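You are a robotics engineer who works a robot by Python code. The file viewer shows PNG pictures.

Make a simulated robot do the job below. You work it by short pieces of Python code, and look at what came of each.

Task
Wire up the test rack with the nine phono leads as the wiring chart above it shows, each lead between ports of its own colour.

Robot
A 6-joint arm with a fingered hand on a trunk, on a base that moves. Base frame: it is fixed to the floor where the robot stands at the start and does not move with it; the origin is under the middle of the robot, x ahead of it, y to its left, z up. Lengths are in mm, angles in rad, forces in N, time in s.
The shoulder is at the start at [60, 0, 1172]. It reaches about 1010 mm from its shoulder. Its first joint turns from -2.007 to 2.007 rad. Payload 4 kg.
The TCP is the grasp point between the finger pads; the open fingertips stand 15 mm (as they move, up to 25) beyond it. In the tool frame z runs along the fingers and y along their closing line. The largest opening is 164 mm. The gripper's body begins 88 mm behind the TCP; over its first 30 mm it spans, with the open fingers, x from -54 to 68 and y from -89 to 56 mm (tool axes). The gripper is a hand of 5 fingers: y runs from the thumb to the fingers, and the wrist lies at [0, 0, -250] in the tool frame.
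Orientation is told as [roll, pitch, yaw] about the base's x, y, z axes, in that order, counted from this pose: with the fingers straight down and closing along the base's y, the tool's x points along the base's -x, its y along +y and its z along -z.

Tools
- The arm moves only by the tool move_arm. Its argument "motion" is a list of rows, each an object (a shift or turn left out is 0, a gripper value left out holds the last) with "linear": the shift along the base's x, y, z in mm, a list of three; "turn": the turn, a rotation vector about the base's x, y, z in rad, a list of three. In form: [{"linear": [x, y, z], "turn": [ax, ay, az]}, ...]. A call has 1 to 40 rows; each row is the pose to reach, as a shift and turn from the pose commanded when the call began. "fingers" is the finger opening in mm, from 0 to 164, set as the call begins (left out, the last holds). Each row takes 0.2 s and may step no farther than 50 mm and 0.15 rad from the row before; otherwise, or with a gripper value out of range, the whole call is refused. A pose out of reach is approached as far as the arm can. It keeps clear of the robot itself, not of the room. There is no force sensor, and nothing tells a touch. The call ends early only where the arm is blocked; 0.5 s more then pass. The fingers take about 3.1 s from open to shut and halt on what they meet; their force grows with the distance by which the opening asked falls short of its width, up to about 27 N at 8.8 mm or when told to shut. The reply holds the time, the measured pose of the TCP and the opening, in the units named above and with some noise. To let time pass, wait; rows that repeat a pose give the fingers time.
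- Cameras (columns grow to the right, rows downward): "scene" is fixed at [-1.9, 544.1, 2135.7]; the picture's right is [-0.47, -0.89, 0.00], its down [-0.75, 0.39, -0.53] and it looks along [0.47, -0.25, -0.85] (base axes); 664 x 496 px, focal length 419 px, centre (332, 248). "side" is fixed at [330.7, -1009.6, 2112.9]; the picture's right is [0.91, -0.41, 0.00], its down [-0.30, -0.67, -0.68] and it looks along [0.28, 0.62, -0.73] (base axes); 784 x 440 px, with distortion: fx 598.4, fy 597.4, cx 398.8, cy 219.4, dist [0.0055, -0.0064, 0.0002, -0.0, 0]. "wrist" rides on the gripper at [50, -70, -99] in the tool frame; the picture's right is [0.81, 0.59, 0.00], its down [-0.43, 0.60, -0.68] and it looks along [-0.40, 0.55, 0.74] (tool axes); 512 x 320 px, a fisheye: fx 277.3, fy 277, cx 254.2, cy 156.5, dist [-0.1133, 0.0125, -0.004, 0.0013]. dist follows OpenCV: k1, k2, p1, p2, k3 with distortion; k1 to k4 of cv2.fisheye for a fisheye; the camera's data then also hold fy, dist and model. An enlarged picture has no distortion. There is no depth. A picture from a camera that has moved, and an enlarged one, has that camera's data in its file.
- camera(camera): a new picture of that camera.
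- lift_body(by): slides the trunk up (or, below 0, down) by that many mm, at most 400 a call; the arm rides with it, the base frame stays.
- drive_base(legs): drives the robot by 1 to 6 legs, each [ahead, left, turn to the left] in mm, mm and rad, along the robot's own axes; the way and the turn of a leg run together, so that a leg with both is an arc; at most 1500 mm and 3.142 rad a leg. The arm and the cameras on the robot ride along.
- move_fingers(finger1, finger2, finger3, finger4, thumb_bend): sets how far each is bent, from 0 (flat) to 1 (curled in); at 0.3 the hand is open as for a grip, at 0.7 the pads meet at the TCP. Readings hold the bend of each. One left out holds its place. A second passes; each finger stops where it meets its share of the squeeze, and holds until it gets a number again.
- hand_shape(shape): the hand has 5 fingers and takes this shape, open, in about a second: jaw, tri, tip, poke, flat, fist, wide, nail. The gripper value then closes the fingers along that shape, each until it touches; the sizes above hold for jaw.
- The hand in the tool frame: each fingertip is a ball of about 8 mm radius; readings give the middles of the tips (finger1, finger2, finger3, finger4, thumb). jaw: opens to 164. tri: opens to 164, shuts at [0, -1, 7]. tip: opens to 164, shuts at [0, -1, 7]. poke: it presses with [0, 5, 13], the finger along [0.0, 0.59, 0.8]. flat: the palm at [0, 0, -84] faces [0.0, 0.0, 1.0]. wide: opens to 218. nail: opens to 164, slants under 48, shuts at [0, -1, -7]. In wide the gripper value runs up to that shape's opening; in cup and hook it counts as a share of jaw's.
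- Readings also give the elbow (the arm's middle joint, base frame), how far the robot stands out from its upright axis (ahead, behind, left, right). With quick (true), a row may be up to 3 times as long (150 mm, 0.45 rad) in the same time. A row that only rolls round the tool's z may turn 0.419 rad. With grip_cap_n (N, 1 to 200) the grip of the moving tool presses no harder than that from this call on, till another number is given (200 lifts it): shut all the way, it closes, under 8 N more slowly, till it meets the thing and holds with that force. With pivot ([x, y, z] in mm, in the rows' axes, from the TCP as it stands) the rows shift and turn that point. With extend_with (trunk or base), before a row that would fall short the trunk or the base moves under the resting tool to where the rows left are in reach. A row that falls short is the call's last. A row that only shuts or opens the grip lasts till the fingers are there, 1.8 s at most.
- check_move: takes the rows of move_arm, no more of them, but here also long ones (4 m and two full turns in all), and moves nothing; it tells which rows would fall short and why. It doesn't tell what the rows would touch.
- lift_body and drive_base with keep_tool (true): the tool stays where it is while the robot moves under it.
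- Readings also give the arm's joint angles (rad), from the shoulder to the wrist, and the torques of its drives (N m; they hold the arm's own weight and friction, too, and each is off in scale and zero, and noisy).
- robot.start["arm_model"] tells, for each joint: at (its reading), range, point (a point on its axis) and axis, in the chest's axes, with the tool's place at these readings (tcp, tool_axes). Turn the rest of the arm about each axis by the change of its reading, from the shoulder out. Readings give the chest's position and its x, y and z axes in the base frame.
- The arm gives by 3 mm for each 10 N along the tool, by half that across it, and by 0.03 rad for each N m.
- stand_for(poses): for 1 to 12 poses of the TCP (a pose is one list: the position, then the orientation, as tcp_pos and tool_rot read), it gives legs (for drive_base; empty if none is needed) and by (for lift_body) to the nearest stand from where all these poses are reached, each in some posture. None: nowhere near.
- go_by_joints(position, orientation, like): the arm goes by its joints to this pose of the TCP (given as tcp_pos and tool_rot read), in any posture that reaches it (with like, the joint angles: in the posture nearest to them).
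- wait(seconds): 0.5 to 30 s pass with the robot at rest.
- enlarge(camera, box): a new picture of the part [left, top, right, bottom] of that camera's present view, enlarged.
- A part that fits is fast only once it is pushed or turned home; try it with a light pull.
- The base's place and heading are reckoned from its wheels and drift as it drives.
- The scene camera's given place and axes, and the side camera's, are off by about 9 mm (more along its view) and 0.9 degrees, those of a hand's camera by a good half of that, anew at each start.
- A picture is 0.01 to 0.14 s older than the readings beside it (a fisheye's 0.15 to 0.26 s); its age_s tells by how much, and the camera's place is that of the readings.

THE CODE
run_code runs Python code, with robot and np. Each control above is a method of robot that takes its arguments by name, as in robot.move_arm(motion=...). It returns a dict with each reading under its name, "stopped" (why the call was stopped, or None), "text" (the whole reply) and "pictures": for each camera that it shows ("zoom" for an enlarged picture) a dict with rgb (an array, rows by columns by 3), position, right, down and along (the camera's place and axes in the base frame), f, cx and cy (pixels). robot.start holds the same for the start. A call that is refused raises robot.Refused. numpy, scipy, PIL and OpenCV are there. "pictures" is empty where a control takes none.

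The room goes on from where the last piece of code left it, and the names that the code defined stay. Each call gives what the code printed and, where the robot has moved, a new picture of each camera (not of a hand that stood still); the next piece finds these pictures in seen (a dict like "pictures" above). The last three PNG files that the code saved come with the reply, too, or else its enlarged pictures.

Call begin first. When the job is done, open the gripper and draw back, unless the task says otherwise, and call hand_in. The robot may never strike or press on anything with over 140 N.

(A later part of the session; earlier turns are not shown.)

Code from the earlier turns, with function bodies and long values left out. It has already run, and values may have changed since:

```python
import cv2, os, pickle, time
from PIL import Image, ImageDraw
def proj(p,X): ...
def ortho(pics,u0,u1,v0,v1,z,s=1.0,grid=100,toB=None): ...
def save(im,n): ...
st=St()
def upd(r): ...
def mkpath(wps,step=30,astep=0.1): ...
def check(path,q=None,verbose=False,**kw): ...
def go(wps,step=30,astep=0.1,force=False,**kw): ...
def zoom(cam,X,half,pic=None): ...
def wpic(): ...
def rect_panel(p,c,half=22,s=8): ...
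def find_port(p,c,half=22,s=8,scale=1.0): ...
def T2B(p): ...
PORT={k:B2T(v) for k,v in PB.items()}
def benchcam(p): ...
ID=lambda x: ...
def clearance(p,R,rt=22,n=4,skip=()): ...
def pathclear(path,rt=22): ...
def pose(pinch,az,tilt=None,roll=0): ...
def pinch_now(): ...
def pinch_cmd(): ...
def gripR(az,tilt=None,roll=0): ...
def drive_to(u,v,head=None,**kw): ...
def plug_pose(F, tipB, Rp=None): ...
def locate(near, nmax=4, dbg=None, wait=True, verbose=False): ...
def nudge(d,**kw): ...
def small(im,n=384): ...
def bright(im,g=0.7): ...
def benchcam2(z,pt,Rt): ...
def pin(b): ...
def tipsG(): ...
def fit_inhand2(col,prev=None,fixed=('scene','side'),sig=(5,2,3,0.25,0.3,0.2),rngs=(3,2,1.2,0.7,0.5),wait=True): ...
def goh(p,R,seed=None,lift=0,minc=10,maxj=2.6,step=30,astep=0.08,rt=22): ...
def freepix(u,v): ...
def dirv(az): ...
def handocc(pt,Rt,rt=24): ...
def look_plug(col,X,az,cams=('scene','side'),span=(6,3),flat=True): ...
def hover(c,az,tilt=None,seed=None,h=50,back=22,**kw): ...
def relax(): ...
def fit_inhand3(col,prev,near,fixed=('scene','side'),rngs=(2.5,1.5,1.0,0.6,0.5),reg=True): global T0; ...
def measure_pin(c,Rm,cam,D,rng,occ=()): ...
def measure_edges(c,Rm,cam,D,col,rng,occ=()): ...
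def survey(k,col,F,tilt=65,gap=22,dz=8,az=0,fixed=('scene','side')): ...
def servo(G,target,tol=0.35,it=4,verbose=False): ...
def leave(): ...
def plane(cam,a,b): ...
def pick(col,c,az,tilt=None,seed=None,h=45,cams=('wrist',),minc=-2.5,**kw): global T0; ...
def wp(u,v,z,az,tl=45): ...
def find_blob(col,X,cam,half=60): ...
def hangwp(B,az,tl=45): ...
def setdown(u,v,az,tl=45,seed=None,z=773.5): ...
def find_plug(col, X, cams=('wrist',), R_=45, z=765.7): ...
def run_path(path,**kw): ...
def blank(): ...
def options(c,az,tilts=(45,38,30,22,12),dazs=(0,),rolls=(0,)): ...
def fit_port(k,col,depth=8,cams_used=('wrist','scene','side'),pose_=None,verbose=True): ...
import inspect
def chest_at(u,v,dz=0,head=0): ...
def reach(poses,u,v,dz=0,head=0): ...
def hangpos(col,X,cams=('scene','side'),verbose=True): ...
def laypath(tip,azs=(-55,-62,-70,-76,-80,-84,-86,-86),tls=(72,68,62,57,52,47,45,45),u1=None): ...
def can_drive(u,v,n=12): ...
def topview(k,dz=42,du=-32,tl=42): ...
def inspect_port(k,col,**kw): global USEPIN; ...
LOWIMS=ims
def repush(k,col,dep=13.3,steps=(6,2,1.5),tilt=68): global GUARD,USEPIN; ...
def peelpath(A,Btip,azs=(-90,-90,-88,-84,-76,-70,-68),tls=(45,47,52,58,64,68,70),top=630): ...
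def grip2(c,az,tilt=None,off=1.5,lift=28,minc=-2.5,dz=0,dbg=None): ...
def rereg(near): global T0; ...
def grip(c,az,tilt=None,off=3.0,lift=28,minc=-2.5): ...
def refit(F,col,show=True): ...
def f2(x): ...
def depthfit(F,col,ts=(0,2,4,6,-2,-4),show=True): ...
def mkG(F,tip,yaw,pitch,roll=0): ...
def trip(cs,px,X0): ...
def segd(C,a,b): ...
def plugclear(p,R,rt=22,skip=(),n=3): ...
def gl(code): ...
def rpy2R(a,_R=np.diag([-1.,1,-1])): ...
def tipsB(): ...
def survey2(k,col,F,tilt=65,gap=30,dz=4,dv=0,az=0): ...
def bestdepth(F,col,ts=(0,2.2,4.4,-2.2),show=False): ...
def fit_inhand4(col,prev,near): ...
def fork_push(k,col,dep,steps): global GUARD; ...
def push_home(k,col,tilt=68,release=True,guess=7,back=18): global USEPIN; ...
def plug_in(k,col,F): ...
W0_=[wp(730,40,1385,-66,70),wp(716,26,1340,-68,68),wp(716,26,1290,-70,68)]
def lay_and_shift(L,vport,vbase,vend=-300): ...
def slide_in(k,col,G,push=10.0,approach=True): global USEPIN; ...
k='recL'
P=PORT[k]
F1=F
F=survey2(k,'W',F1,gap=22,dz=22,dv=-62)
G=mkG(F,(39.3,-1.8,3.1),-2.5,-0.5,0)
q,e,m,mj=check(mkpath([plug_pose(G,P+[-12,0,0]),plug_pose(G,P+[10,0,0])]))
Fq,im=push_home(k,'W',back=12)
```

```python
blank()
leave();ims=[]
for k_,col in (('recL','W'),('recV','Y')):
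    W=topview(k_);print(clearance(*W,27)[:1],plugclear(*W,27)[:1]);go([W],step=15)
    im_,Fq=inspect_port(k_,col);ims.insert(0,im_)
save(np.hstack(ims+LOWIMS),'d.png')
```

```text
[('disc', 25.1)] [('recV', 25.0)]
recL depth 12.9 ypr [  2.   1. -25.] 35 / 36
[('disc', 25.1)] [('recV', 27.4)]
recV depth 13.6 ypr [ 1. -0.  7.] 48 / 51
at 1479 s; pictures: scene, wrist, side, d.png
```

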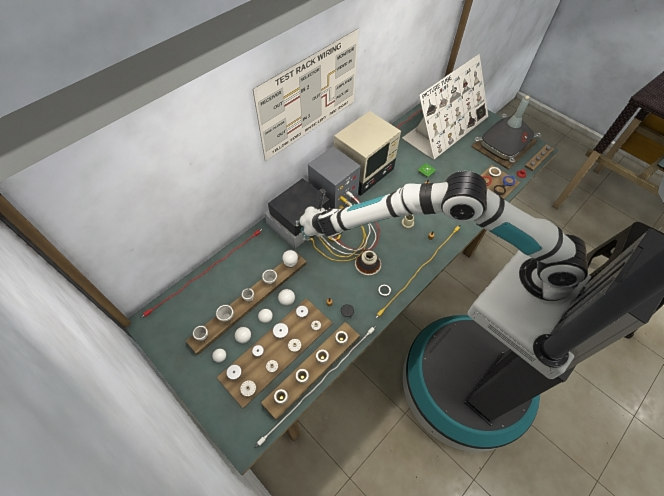

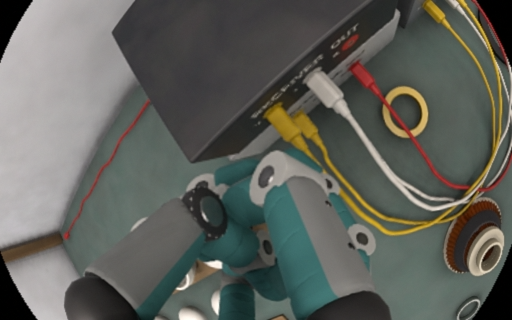

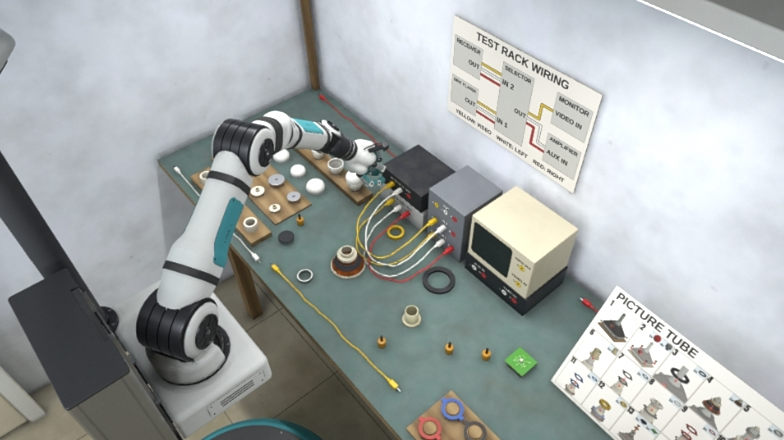

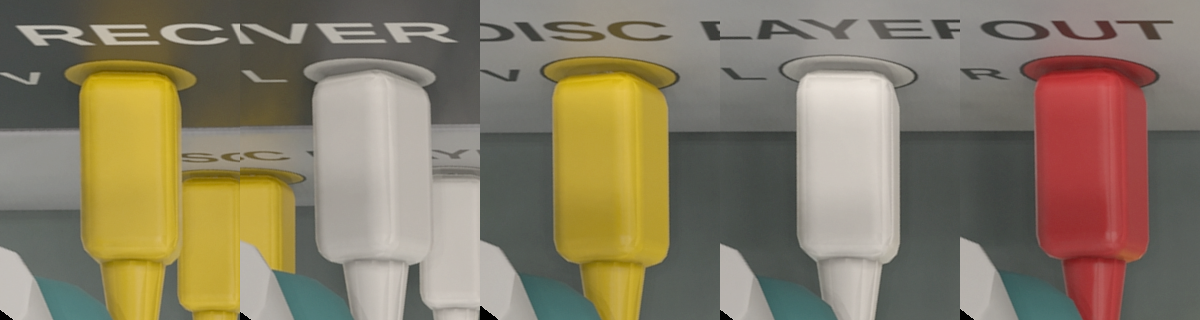

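```python
blank()
go([wp(770,-50,960,-20,46),wp(680,-340,1040,-55,50)],step=30)
F=find_plug('R',(1014,59),cams=('scene',),R_=25);save(F['img'],'d.png')
c=F['c'].copy();c[2]=765.7;az=F['az']
for da in (0,8,12,16,20):
    a_=az+np.radians(da);print(da,clearance(*pose(c-3*dirv(a_)+[0,0,4.5],a_),26,3),clearance(*pose(c-22*dirv(a_)+[0,0,48],a_),27,1))
a_=az+np.radians(16)
for u,v in ((200,180),(230,180),(250,150),(250,100)):
    print(u,v,[x[:1] for x in reach([pose(c+[0,0,4.5],a_),pose(c+[0,0,50]-22*dirv(a_),a_)],u,v)])
```

```text
coarse 1.0 [1014.5   59.   765.7] -90
plug [1014.07   58.83  765.74] ypr [-90.61  -0.25  -0.08] [81] 67
0 [('wall', -13.9), ('table', -0.8), ('disc', 54.9)] [('wall', -14.1)]
8 [('wall', -4.8), ('table', -0.8), ('disc', 52.2)] [('wall', -2.4)]
12 [('wall', -3.1), ('table', -0.8), ('disc', 48.0)] [('wall', 0.7)]
16 [('wall', -1.3), ('table', -0.8), ('disc', 43.9)] [('wall', 3.7)]
20 [('table', -0.8), ('wall', 0.6), ('disc', 39.8)] [('wall', 6.9)]
200 180 [[([-0.06, 1.48, 0.7, -0.95, 1.01, -1.23], 0.4)], [([-0.09, 1.34, 0.85, 2.2, -1.03, 1.94], 0.39)]]
230 180 [[([-0.06, 1.36, 0.95, 2.12, -0.95, 2.04], 0.47)], [([-0.09, 1.24, 1.06, 2.14, -0.97, 2.05], 0.44)]]
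250 150 [[([-0.11, 1.31, 1.06, 2.1, -0.94, 2.13], 0.47)], [([-0.14, 1.19, 1.16, 2.13, -0.97, 2.12], 0.44)]]
250 100 [[([-0.18, 1.33, 1.02, 2.15, -1.0, 2.14], 0.41)], [([-0.22, 1.22, 1.11, 2.18, -1.03, 2.13], 0.38)]]
at 1482 s; pictures: scene, wrist, side, d.png
```

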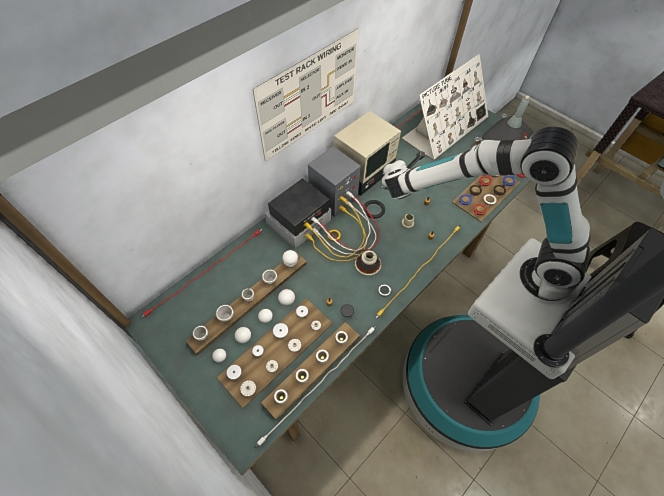

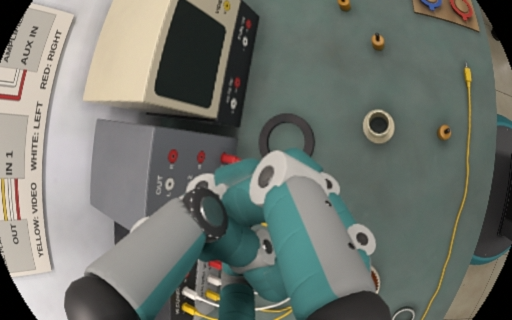

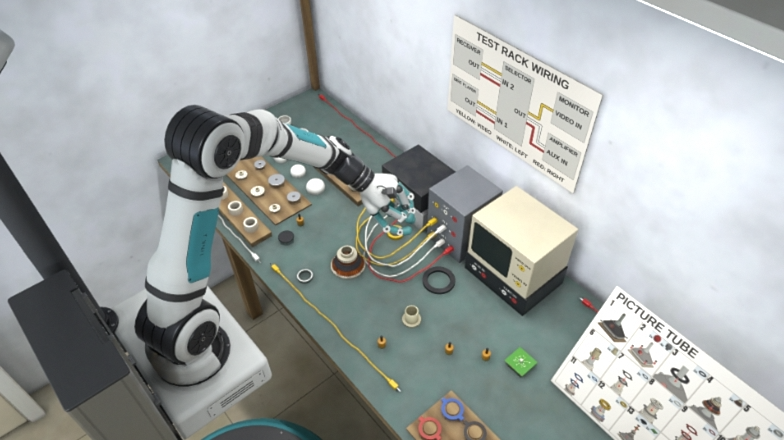

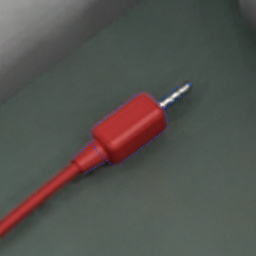

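```python
blank()
r=drive_to(55,180);print(r['stopped']);r=drive_to(200,180);print(r['stopped'])
print(pinch_now())
go([wp(900,140,960,-45,40)],step=30)
goh(*wp(965,135,850,-25,32),step=25);upd(robot.wait(seconds=0.5));print(st.q)
F=find_plug('R',(1014,59),cams=('wrist',),R_=20)
wb=benchcam(wpic());cw=benchcam(zoom('wrist',[1010,100,762],130,wb))
save(bright(ortho([cw],940,1080,10,190,762,4,grid=20,toB=ID)),'d.png')
for u in (1020,980,945): print(clearance(*wp(u,112,766,-25,32),14,3))
```

```text
base [ 60.01 175.72   0.16] 0.008
None
base [194.67 180.63   0.16] 0.013
None
[ 828.76  175.36 1041.56]
[ 0.01  0.91  0.    1.53 -0.89  0.29 -1.89]
coarse 1.0 [1013.    62.   765.7] -90
plug [1012.72   61.59  765.83] ypr [-90.68  -1.16  -2.35] [83] 61
[('table', 0.8), ('wall', 10.2), ('disc', 34.0)]
[('table', 0.8), ('disc', 34.0), ('wall', 50.2)]
[('table', 0.8), ('cup2', 31.5), ('bulb', 31.8)]
at 1490 s; pictures: scene, wrist, side, d.png
```

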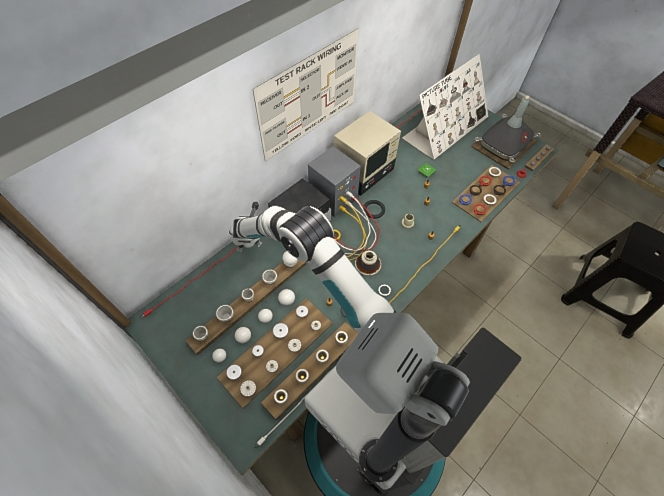

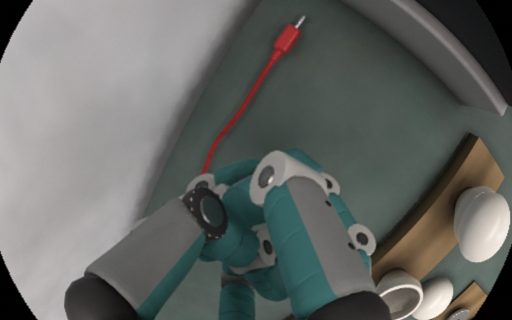

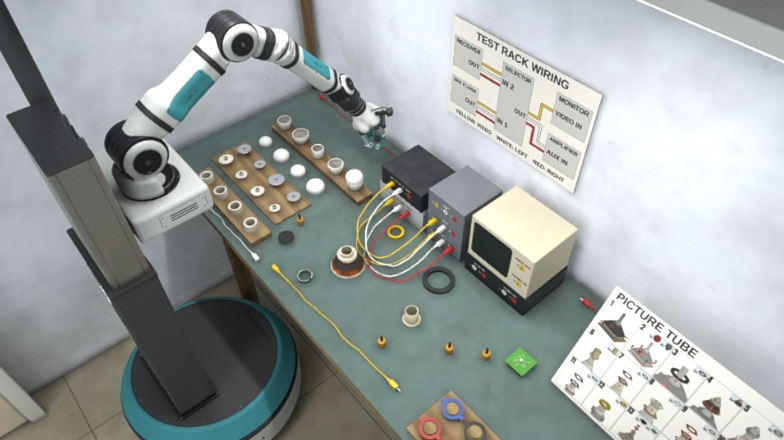

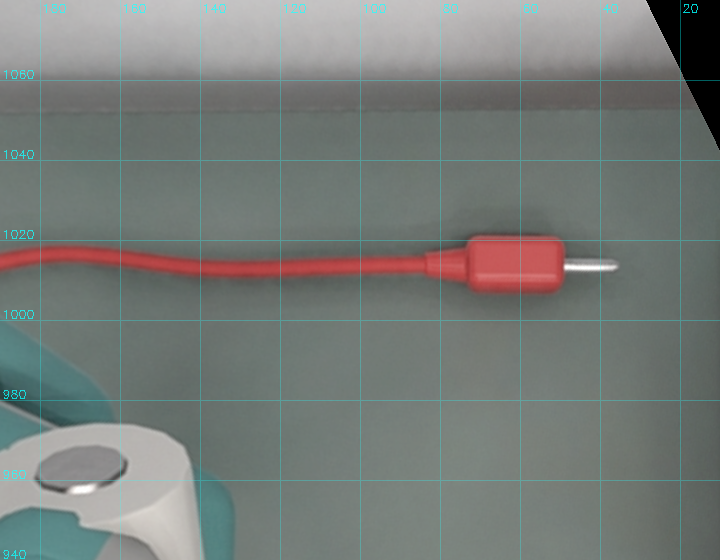

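```python
blank()
pin(0.675);go([wp(1005,110,805,-12,32)],step=15);upd(robot.wait(seconds=0.5));off=tipsB().mean(0)-pinch_cmd();print(off,tipsB())
M0=np.array([1020,106,769.0]);print(clearance(*wp(*(M0-off),-12,32),14,3))
go([wp(*(M0-off+[0,0,10]),-12,32)],step=8);go([wp(*(M0-off),-12,32)],step=2.5);upd(robot.wait(seconds=0.5));print(tipsB())
nudge([-25,0,-0.7],step=4);upd(robot.wait(seconds=0.5));print(tipsB())
wb=benchcam(wpic());cw=benchcam(zoom('wrist',[1000,80,762],130,wb))
save(bright(ortho([cw],930,1070,10,190,762,4,grid=20,toB=ID)),'d.png')
```

```text
[ 4.86 -2.53  2.  ] [[1008.11   99.31  806.94]
 [1011.6   115.64  807.05]]
[('table', 1.8), ('wall', 16.3), ('disc', 31.1)]
[[1018.44   99.63  770.12]
 [1021.88  115.77  770.04]]
[[996.31  98.41 770.69]
 [999.22 114.67 769.56]]
at 1498 s; pictures: scene, wrist, side, d.png
```

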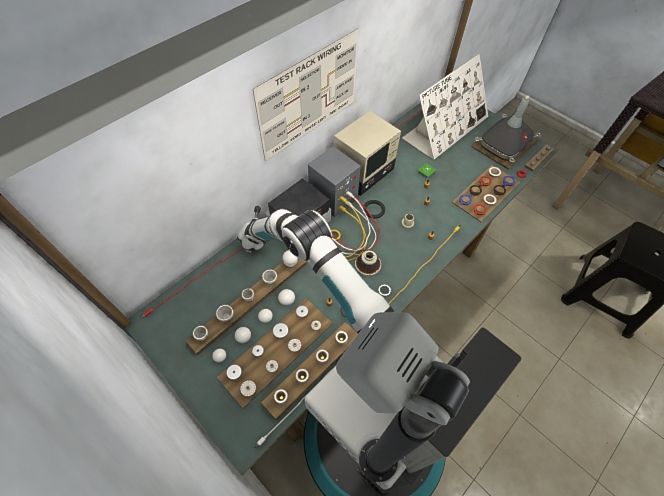

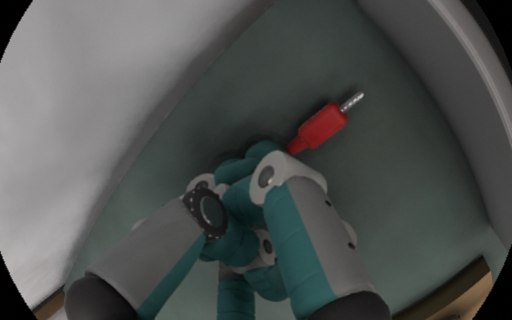

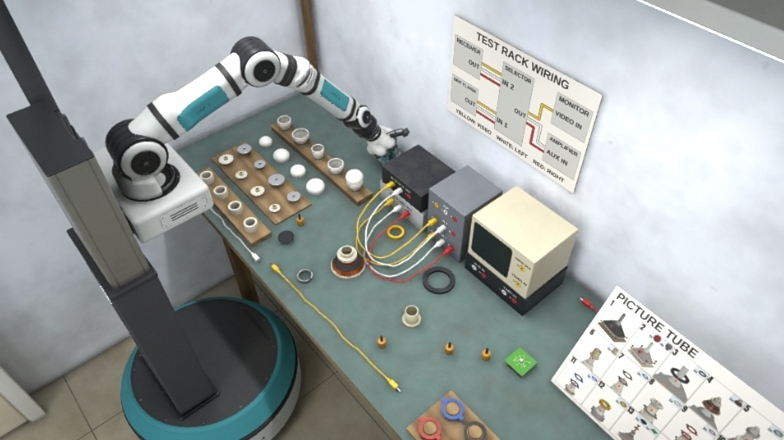

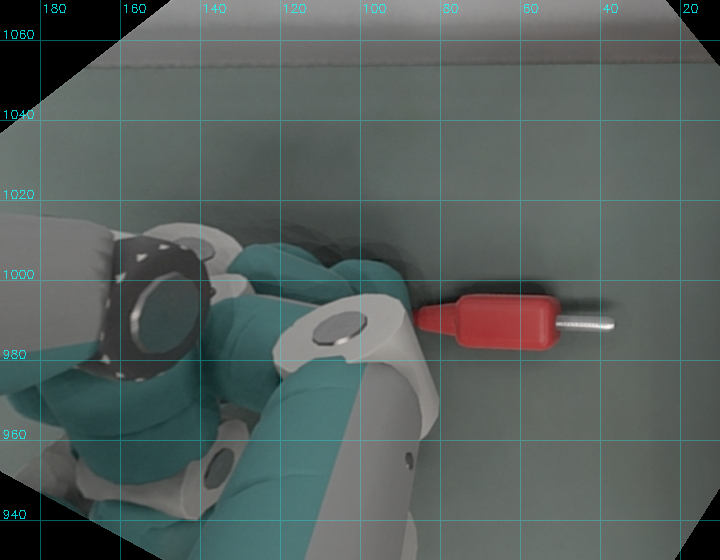

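```python
blank()
nudge([-45,0,0],step=5);nudge([3,0,4],step=2);nudge([0,0,40],step=10);pin(0.605)
goh(*wp(945,100,835,-85,45),seed=[-0.1,1.2,0,1.0,-0.8,1.25,-0.9],step=15);upd(robot.wait(seconds=0.5));print(st.q)
F=find_plug('R',(945,65),cams=('wrist',),R_=35);save(F['img'],'d.png')
c=F['c'].copy();c[2]=765.7;options(c,F['az'],tilts=(45,),dazs=(0,12))
```

```text
[-0.12  1.2   0.    1.08 -0.91  1.12 -1.  ]
coarse 0.98 [940.5  59.5 765.7] -96
plug [939.49  61.24 765.56] ypr [-100.55   -1.68    0.31] [82] 77
45 0 0 [('wall', 35.2), ('disc', 52.5)] [(array([-0.05,  1.5 ,  0.66, -0.79,  1.32, -0.98]), 0.1)]
45 12 0 [('bulb', 53.4), ('disc', 56.4)] [(array([-0.06,  1.35,  0.96, -0.92,  1.1 , -0.97]), 0.32)]
at 1509 s; pictures: scene, wrist, side, d.png
```

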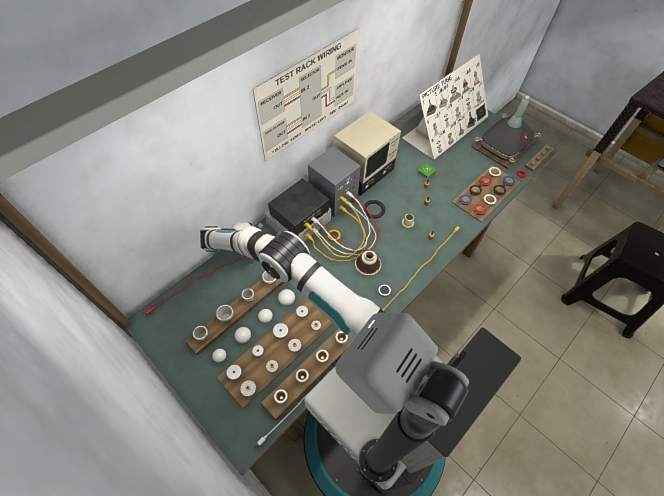

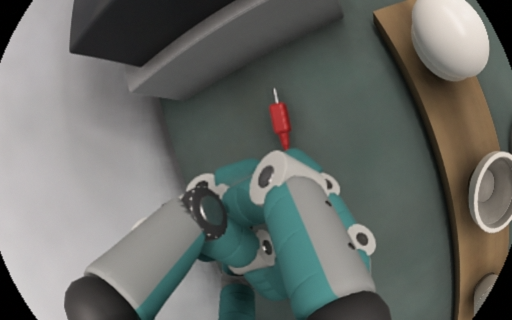

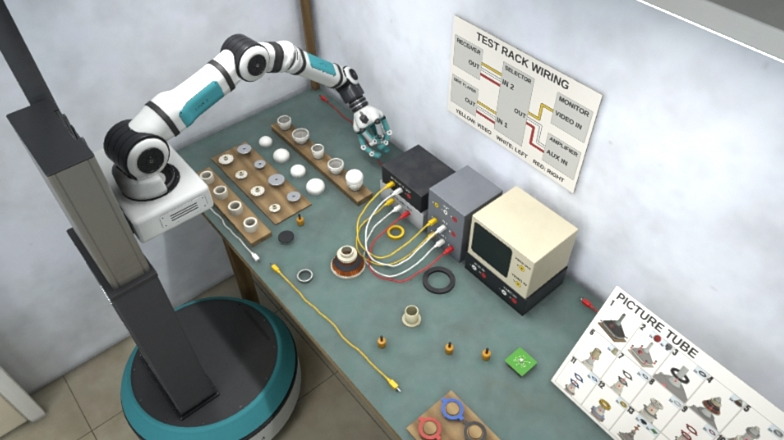

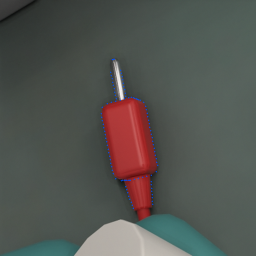

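```python
blank()
ah=F['az']+np.radians(6)
hover(c,ah,h=45);upd(robot.wait(seconds=0.5))
Fw=look_plug('R',c,F['az'],('wrist',),span=(2,2));c=Fw['c'].copy();c[2]=765.7
grip(c,ah,off=3.0)
F=fit_inhand2('R',None,fixed=());Image.fromarray(F['img']).save('g.png')
tG=tipsG();assert max(-tG[1],-tG[4])<14.5 and abs(tG[0]+tG[3])<5 and F['good']>25,tG
W=[wp(940,85,860,-90,45),wp(945,110,980,-78,48),wp(955,140,1120,-65,58),wp(960,170,1260,-50,68),wp(960,180,1330,-45,72),wp(955,180,1400,-45,75)]
print(check(mkpath(W)),pathclear(mkpath(W)[3:],18))
go(W[:3],step=20);go(W[3:5],step=12);go(W[5:],step=15);upd(robot.wait(seconds=1.0));print(tipsG())
r=drive_to(140,178)
L=laypath((703,66),azs=(-70,-80,-86,-88,-88,-88,-88,-86),tls=(68,65,60,56,52,47,45,45),u1=712)
go(W0_[:1],step=20,astep=0.06);go(W0_[1:],step=14);upd(robot.wait(seconds=1.5));print(tipsG())
X,im=hangpos('R',pinch_now()+[-5,55,-474]);save(im,'d.png')
```

```text
plug [939.79  61.65 765.76] ypr [-99.74  -0.97   0.28] [62] 55
tips [ -9.3 -11.4   8.2  12.6 -10.9   6.1] -> [ -9.4 -12.6   9.   11.9 -13.9   6.7] gap 21.5
 wrist only: tip [28.41 -3.26  1.98] [-4.06 -5.08 -0.66] 6 6
in hand: centre-mid [-0.43 -0.22 -2.67] tip [28.41 -3.26  1.98] yaw,pitch(down+),roll [-4.06 -5.08 -0.66] n [6] 6
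Traceback (most recent call last):
  File "code188", line 8, in <module>
    tG=tipsG();assert max(-tG[1],-tG[4])<14.5 and abs(tG[0]+tG[3])<5 and F['good']>25,tG
                      ^^^^^^^^^^^^^^^^^^^^^^^^^^^^^^^^^^^^^^^^^^^^^^^^^^^^^^^^^^^^^^^
AssertionError: [ -9.4 -12.6   9.   11.9 -13.9   6.7]
at 1521 s; pictures: scene, wrist, side, d.png, g.png
```

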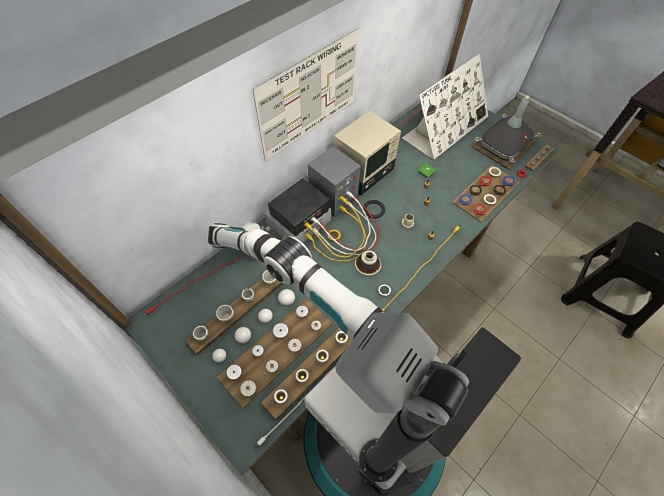

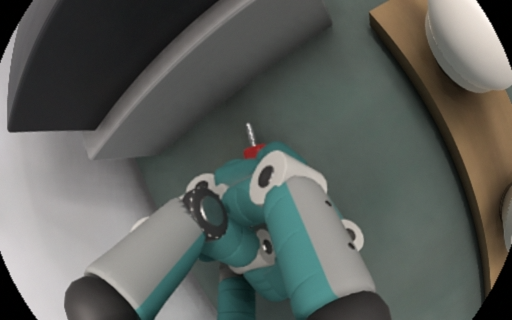

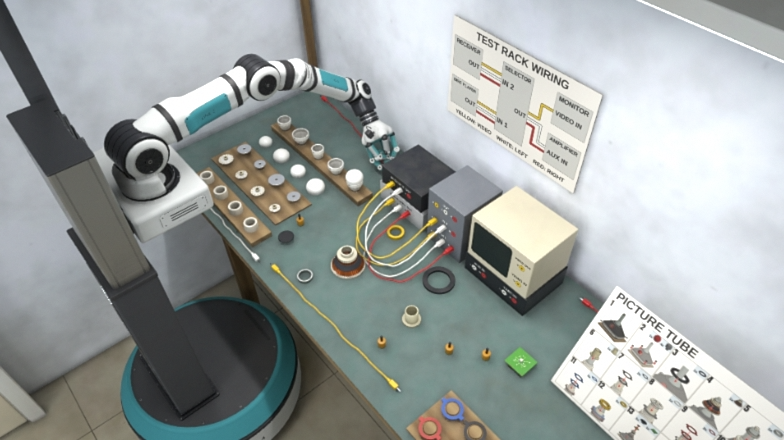

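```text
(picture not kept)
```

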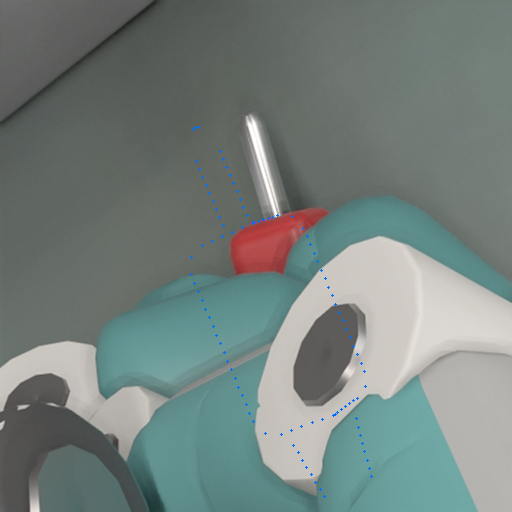

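```python
blank()
setdown(930,66,-80,z=773)
F=find_plug('R',(930,62),cams=('wrist',),R_=25)
c=F['c'].copy();c[2]=765.7;options(c,F['az'],tilts=(45,))
assert F['good']>45
grip(c,F['az'],off=3.5)
F2=fit_inhand2('R',None,fixed=());save(np.hstack([F['img'],small(F2['img'],256)]),'d.png')
```

```text
coarse 0.87 [930.   59.5 765.7] -84
plug [929.21  60.93 765.68] ypr [-92.85  -0.37  -0.26] [68] 63
45 0 0 [('bulb', 46.7), ('cup2', 52.4)] [(array([-0.06,  1.36,  0.94, -0.88,  1.15, -0.94]), 0.27)]
tips [-11.7 -12.8   9.5  11.4  -8.1   6.9] -> [-11.7 -12.8   9.5  11.4  -8.1   6.9] gap 23.7
 wrist only: tip [35.28 -0.51  1.5 ] [ 2.7  -0.97 -4.6 ] 35 35
in hand: centre-mid [ 4.08 -1.86 -3.07] tip [35.28 -0.51  1.5 ] yaw,pitch(down+),roll [ 2.7  -0.97 -4.6 ] n [35] 35
at 1539 s; pictures: scene, wrist, side, d.png
```

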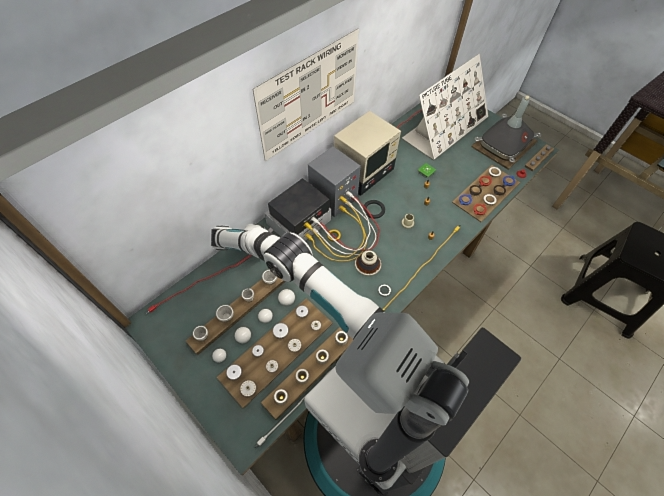

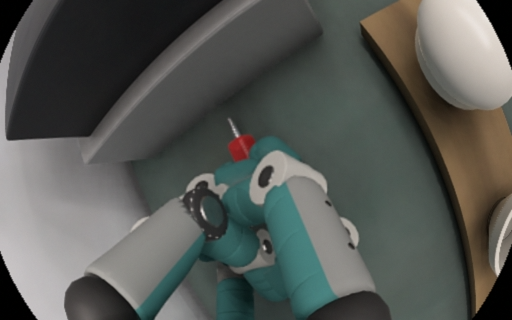

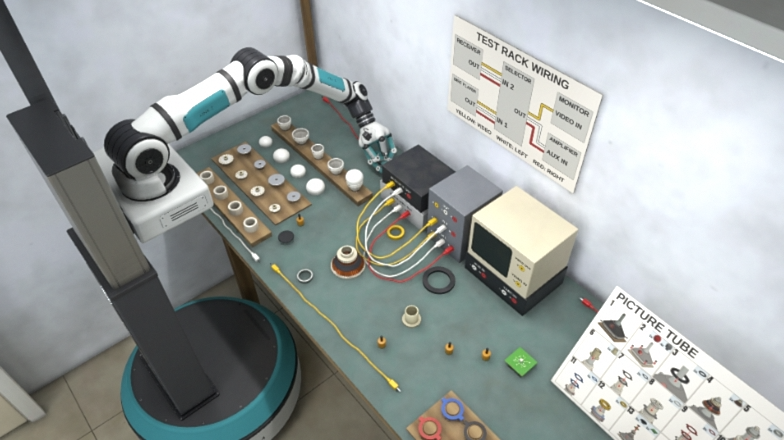

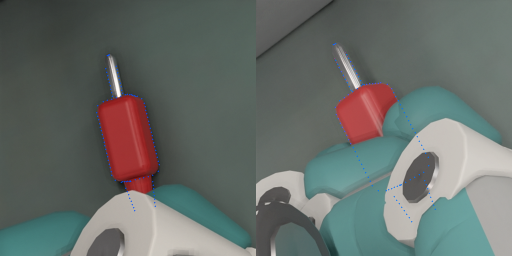

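```python
blank()
W=[wp(932,85,860,-88,45),wp(940,110,980,-78,48),wp(950,140,1120,-65,58),wp(958,170,1260,-50,68),wp(958,180,1330,-45,72),wp(955,180,1400,-45,75)]
print(check(mkpath(W)),pathclear(mkpath(W)[3:],18))
go(W[:3],step=20);go(W[3:5],step=12);go(W[5:],step=15);upd(robot.wait(seconds=1.0));print(tipsG())
r=drive_to(140,178)
L=laypath((703,66),azs=(-70,-80,-86,-88,-88,-88,-88,-86),tls=(68,65,60,56,52,47,45,45),u1=712)
W0_=[wp(730,40,1385,-66,70),wp(716,26,1340,-68,68),wp(716,26,1290,-70,68)]
go(W0_[:1],step=20,astep=0.06);go(W0_[1:],step=14);upd(robot.wait(seconds=1.5));print(tipsG())
X,im=hangpos('R',pinch_now()+[-5,55,-474]);save(im,'d.png')
```

```text
(array([-0.3 ,  0.3 ,  0.  ,  1.39, -1.34,  1.08, -1.56]), np.float64(2.4030141936192027e-15), np.float64(0.2537304234161972), np.float64(0.05739770170133229)) [('wall', 71.1), ('disc', 80.7), ('bulb', 80.9)]
[-11.7 -12.8   9.5  11.4  -8.1   6.9]
base [145.57 181.97   0.16] 0.011
[-11.7 -12.8   9.5  11.4  -8.1   6.9]
hanging plug [708.9  79.4 821.8] res 0.3
at 1559 s; pictures: scene, wrist, side, d.png
```

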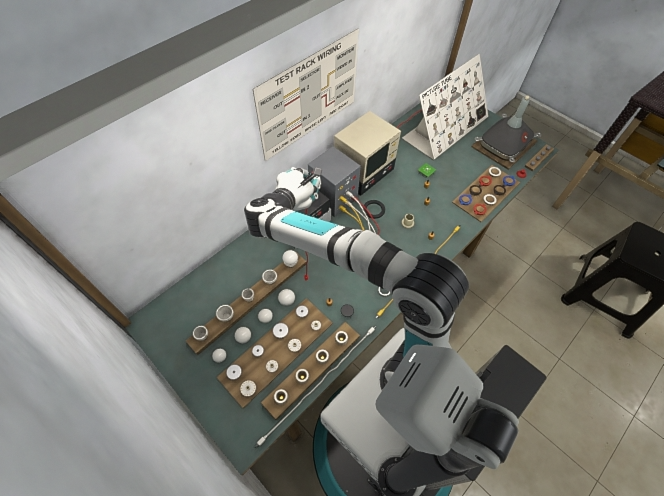

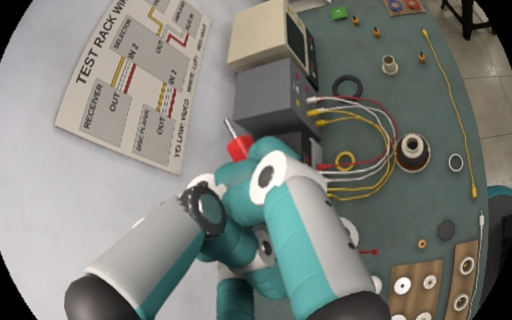

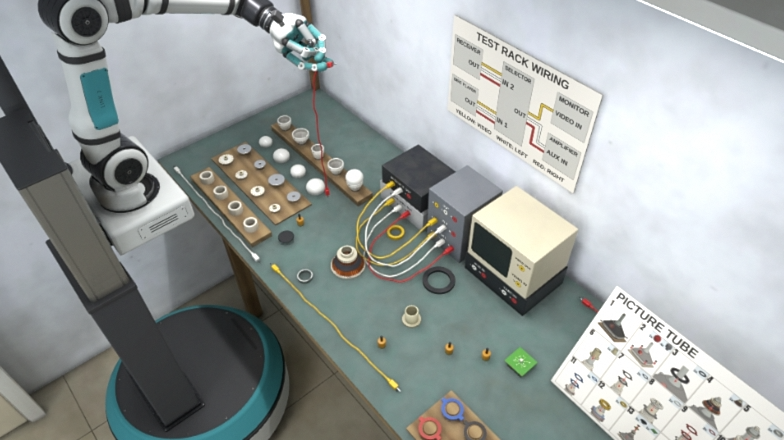

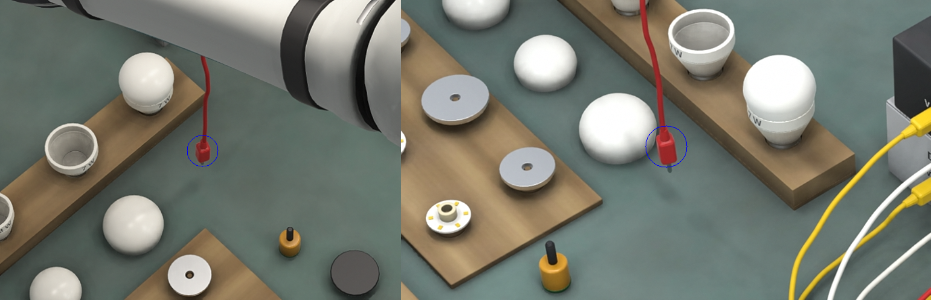

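```python
blank()
k='in2R';P=PORT[k]
L=laypath((703,72),azs=(-70,-80,-86,-88,-88,-88,-88,-86),tls=(68,65,60,56,52,47,45,45),u1=712)
lay_and_shift(L,P[1],-545)
go([wp(762,P[1]-10,P[2]+80,-22,54),wp(775,P[1],P[2]+45,0,60)],step=15,astep=0.07);print(rereg(P))
F=fit_inhand2('R',None,fixed=())
F=survey2(k,'R',F,gap=24,dz=16,dv=-3);save(F['img'],'d.png')
```

```text
base [  64.61 -165.66    0.16] 0.012
base [  52.16 -538.25    0.16] 0.004
[-12.  -14.1   8.6  10.4  -7.6   5.6]
(array([-0.98, -4.51,  0.75]), 4)
 wrist only: tip [35.67  1.83  4.63] [ 4.76 -7.92 -1.94] 33 31
in hand: centre-mid [ 5.82 -1.06 -3.5 ] tip [35.67  1.83  4.63] yaw,pitch(down+),roll [ 4.76 -7.92 -1.94] n [33] 31
ports 4 drift [ 0.01 -0.73 -0.91] | centre-mid [ 5.98 -1.01 -4.76] tip [35.65  3.95  2.7 ] ypr [ 9.49 -6.4  -6.84] n [35, 33, 36] 72
    0 [35.62  3.93  2.74] [ 9.49 -6.43 -6.9 ] 71 [35, 35, 36]
    2.2 [35.78  4.83  0.75] [10.7  -3.53 -9.85] 62 [35, 33, 34]
    4.4 [36.32  5.78 -1.32] [ 10.93  -2.34 -14.17] 46 [35, 7, 33]
    -2.2 [35.62  3.92  2.75] [ 9.43 -6.62 -6.71] 70 [35, 35, 36]
best: tip [35.62  3.93  2.74] ypr [ 9.49 -6.43 -6.9 ] 71 [35, 35, 36]
at 1594 s; pictures: scene, wrist, side, d.png
```

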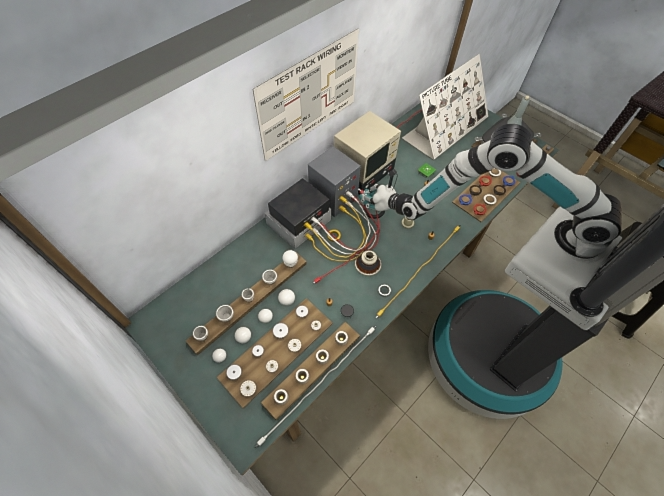

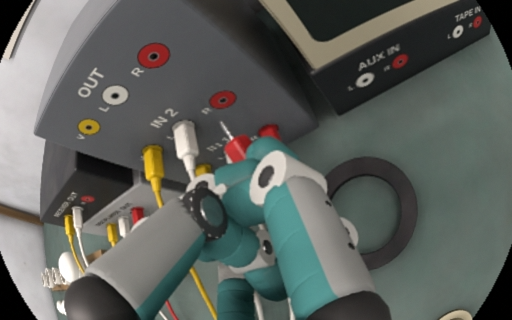

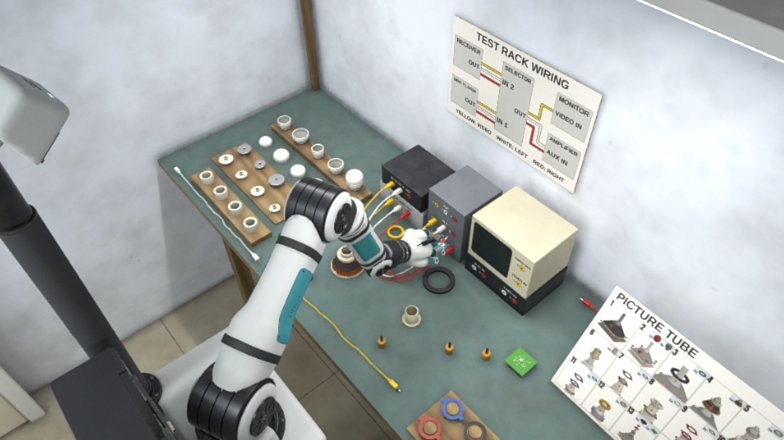

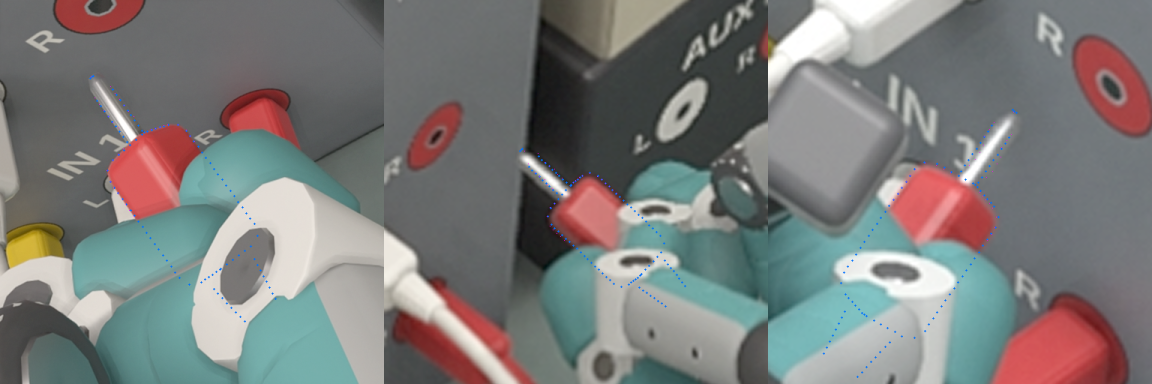

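```python
blank()
print(clearance(*plug_pose(F,P+[10,0,0]),18,2),plugclear(*plug_pose(F,P+[10,0,0]),18))
Fq=plug_in(k,'R',F)
```

```text
[('sel', 10.3), ('mon', 25.8)] [('in2L', 2.8), ('in2V', 34.7), ('in1R', 48.0)]
servo ports 4 err [ 0.49  0.24 -0.27]
tip shift in picture [ 0.3  -0.25 -0.02] 35
in2R depth 7.0 ypr [  4.   0. -10.] 18 / 18
hand-model tip [ 7.86 -1.49  0.33] [-11.2 -15.8   8.5  10.4  -7.6   5.6]
in2R depth 6.8 ypr [  2.  -1. -11.] 45 / 50
in2R depth 9.4 ypr [  4.  -0. -17.] 39 / 39
  pushed 8 fork [-37.82  -1.47  -1.52] [ -9.5 -12.3   7.9   9.2 -12.1   8. ] j1,j6 [2.21 2.9 ]
in2R depth 10.4 ypr [  3.   0. -14.] 32 / 32
  pushed 11 fork [-31.29  -0.1    1.13] [-10.1 -14.5   7.    9.6 -15.3   7.2] j1,j6 [1.89 2.21]
in2R depth 13.9 ypr [  2.   0. -17.] 33 / 34
  pushed 13 fork [-33.64  -1.2   -0.82] [ -9.6 -12.2   7.5   8.6 -12.7   7.8] j1,j6 [2.99 3.39]
in2R depth 13.8 ypr [  1.  -0. -20.] 51 / 51
HOME in2R
at 1621 s; pictures: scene, wrist, side, d.png
```

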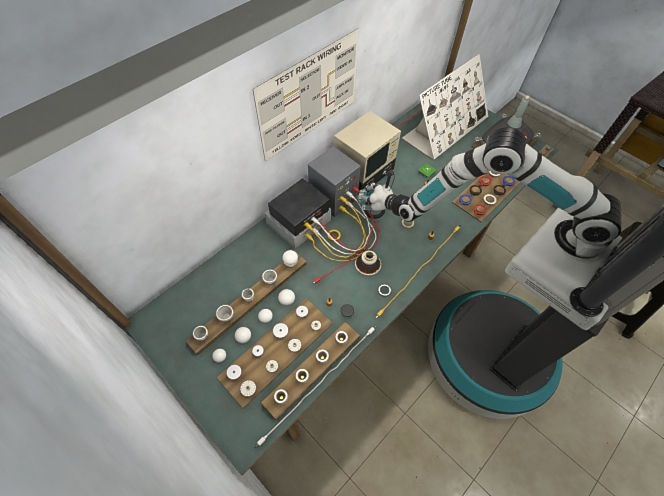

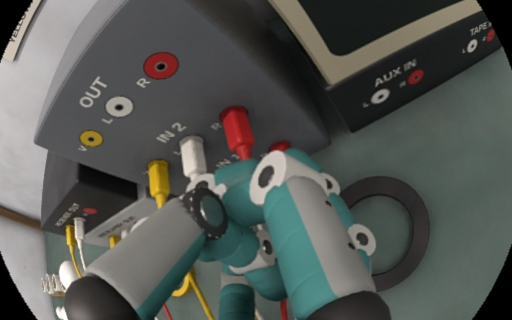

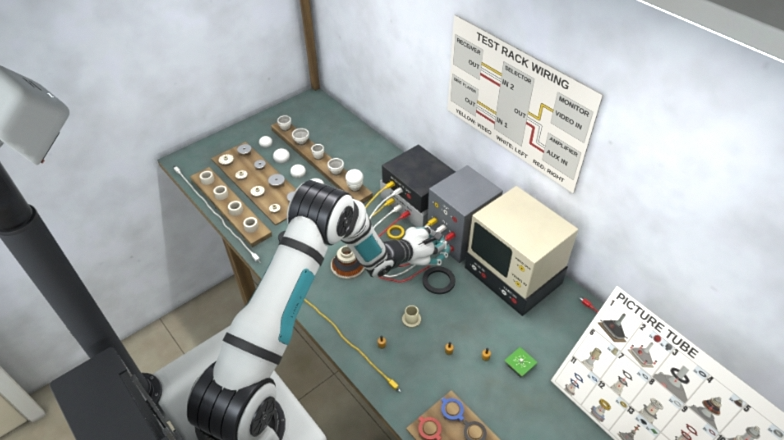

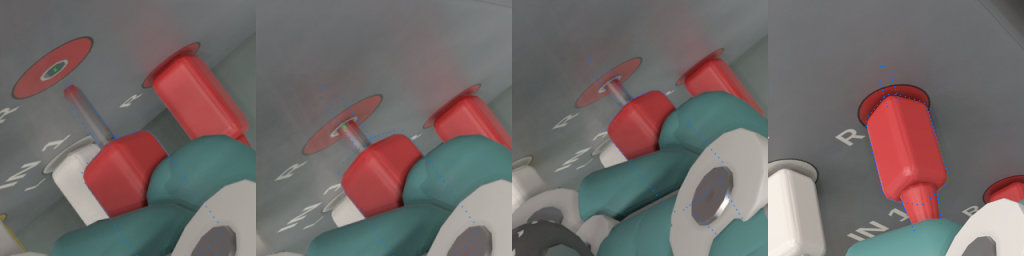

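```python
blank()
leave();ims=[]
for k_,col in (('in2R','R'),('in2L','W'),('in2V','Y')):
    W=topview(k_);cl=clearance(*W,27)[:1]+plugclear(*W,27)[:1];assert min(x[1] for x in cl)>5,cl;go([W],step=15)
    im_,Fq=inspect_port(k_,col);ims.insert(0,im_)
save(np.hstack(ims+LOWIMS[1:]),'d.png');MIDIMS=ims
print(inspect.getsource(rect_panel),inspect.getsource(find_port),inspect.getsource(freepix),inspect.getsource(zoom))
```

```text
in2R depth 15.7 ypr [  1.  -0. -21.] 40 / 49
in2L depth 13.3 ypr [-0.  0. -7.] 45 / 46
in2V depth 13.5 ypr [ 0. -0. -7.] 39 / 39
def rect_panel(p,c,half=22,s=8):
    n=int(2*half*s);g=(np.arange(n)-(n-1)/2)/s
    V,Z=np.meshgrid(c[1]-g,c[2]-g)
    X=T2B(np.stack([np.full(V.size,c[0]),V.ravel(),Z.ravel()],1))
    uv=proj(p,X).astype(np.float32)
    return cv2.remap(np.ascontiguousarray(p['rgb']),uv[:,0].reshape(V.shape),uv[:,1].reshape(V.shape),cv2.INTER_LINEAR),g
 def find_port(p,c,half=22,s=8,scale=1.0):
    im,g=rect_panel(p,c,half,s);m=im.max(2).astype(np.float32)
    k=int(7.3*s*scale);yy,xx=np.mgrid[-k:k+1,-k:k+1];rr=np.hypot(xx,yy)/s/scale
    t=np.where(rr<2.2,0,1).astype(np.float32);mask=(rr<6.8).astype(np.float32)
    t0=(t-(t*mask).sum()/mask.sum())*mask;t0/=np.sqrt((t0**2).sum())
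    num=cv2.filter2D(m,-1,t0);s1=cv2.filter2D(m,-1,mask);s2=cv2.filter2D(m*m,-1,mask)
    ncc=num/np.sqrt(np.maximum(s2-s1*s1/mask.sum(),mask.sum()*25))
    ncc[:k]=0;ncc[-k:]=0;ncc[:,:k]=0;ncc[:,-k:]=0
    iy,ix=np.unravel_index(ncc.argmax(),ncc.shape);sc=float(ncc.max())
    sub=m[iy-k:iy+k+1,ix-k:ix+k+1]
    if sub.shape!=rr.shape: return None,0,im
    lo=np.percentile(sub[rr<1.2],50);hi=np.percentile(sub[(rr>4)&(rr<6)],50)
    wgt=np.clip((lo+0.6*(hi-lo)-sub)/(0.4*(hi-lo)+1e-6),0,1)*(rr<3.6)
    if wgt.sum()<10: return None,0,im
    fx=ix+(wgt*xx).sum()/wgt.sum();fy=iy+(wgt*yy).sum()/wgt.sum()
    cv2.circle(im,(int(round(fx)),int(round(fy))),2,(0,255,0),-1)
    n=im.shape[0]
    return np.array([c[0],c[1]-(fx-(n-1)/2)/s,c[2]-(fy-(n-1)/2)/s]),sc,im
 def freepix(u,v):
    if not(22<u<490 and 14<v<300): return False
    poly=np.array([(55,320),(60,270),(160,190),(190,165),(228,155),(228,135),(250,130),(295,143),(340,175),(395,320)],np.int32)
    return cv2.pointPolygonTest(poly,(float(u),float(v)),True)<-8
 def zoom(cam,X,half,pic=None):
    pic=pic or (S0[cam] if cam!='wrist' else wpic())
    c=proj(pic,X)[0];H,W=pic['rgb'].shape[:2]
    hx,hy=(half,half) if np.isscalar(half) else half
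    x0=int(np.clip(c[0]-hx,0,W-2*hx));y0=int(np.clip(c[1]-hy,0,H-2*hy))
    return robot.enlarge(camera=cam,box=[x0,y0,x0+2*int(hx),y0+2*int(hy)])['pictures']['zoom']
at 1630 s; pictures: scene, wrist, side, d.png
```

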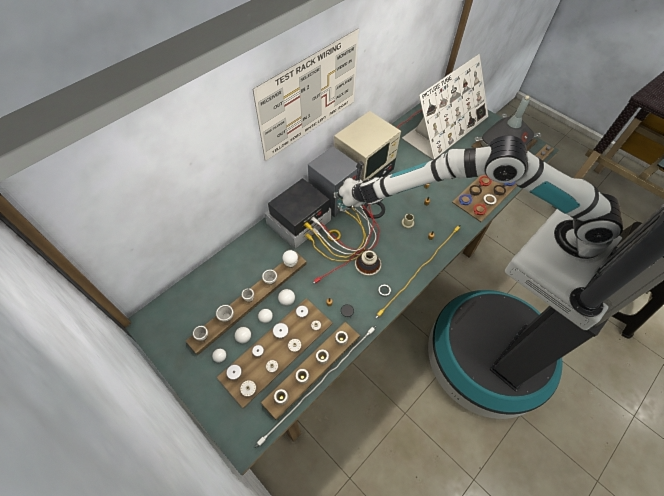

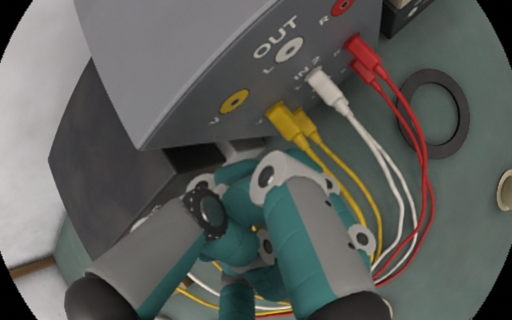

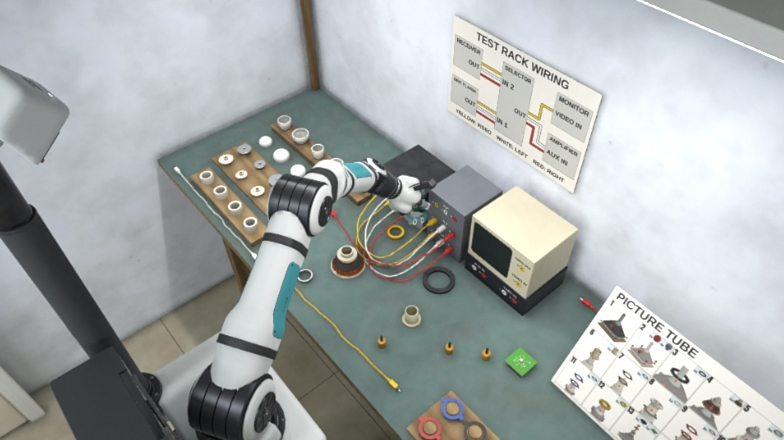

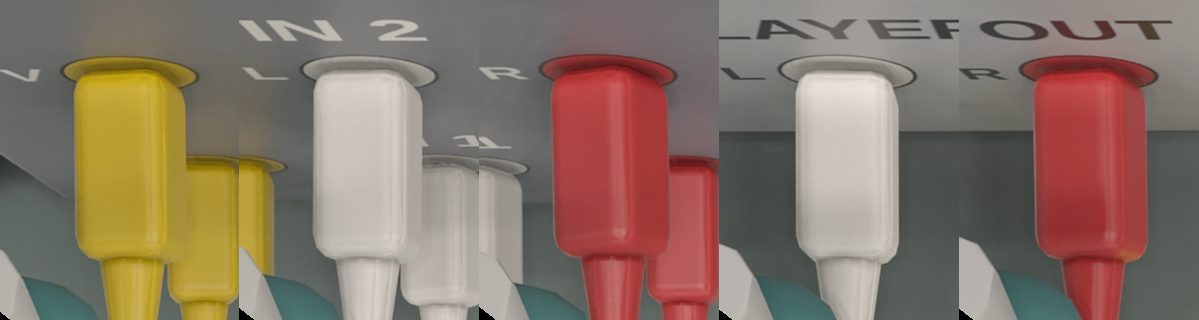

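```python
blank()
def plane_img(cam,X,hv,hz,s=8):
    nv,nz=int(2*hv*s),int(2*hz*s);V,Z=np.meshgrid(X[1]-(np.arange(nv)-(nv-1)/2)/s,X[2]-(np.arange(nz)-(nz-1)/2)/s)
    uv=proj(cam,np.stack([np.full(V.size,X[0]),V.ravel(),Z.ravel()],1)).astype(np.float32)
    return cv2.remap(np.ascontiguousarray(cam['rgb']),uv[:,0].reshape(V.shape),uv[:,1].reshape(V.shape),cv2.INTER_LINEAR)
def panel_view(X,hv=62,hz=32,half=150):
    pt,Rt,n=locate(X,verbose=True);wb=benchcam2(wpic(),pt,Rt);cw=benchcam2(zoom('wrist',X,half,wb),pt,Rt)
    im=plane_img(cw,X,hv,hz,6).copy()
    for dv in range(-60,61,20): x=int((hv-dv)*6);cv2.putText(im,str(int(round(X[1]+dv))),(x,10),0,0.35,(0,255,255),1);cv2.line(im,(x,0),(x,8),(0,255,255),1)
    for dz in range(-30,31,10): y=int((hz-dz)*6);cv2.putText(im,str(int(round(X[2]+dz))),(2,y),0,0.35,(0,255,255),1);cv2.line(im,(0,y),(8,y),(0,255,255),1)
    return im,(pt,Rt,n)
go([wp(780,-250,960,0,55),wp(790,-270,935,0,70)],step=15)
im1,ps1=panel_view(np.array([PORT['outL'][0],-285.,925.]));save(im1,'d.png');print({k_:v_.round(1) for k_,v_ in PORT.items()})
```

```text
locate ['outL', 'outV', 'outR'] [-0.31  0.1  -0.26  3.61  0.29 -5.06] res 0.05
{'auxL': array([ 854.9, -410.8,  796. ]), 'auxR': array([ 854.9, -446.7,  796.1]), 'discL': array([854.9, -97.6, 795.2]), 'discR': array([ 854.9, -133.7,  795.2]), 'discV': array([854.9, -61.6, 795.2]), 'in1L': array([ 854.9, -285.8,  799.7]), 'in1R': array([ 854.9, -321.8,  799.8]), 'in1V': array([ 854.9, -249.8,  799.6]), 'in2L': array([ 854.9, -285.7,  859.7]), 'in2R': array([ 854.9, -321.7,  859.8]), 'in2V': array([ 854.9, -249.7,  859.6]), 'outL': array([ 854.9, -285.6,  919.7]), 'outR': array([ 854.9, -321.6,  919.8]), 'outV': array([ 854.9, -249.6,  919.6]), 'recL': array([854.9, -97.5, 866.2]), 'recR': array([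 854.9, -133.6,  866.3]), 'recV': array([854.9, -61.5, 866.2]), 'vin': array([ 854.9, -559.5,  869.9]), 'vout': array([ 854.9, -559.2,  934.1]), 'tapeL': array([ 854.9, -523.2,  797.2]), 'tapeR': array([ 854.9, -559.1,  796.4])}
at 1632 s; pictures: scene, wrist, side, d.png
```

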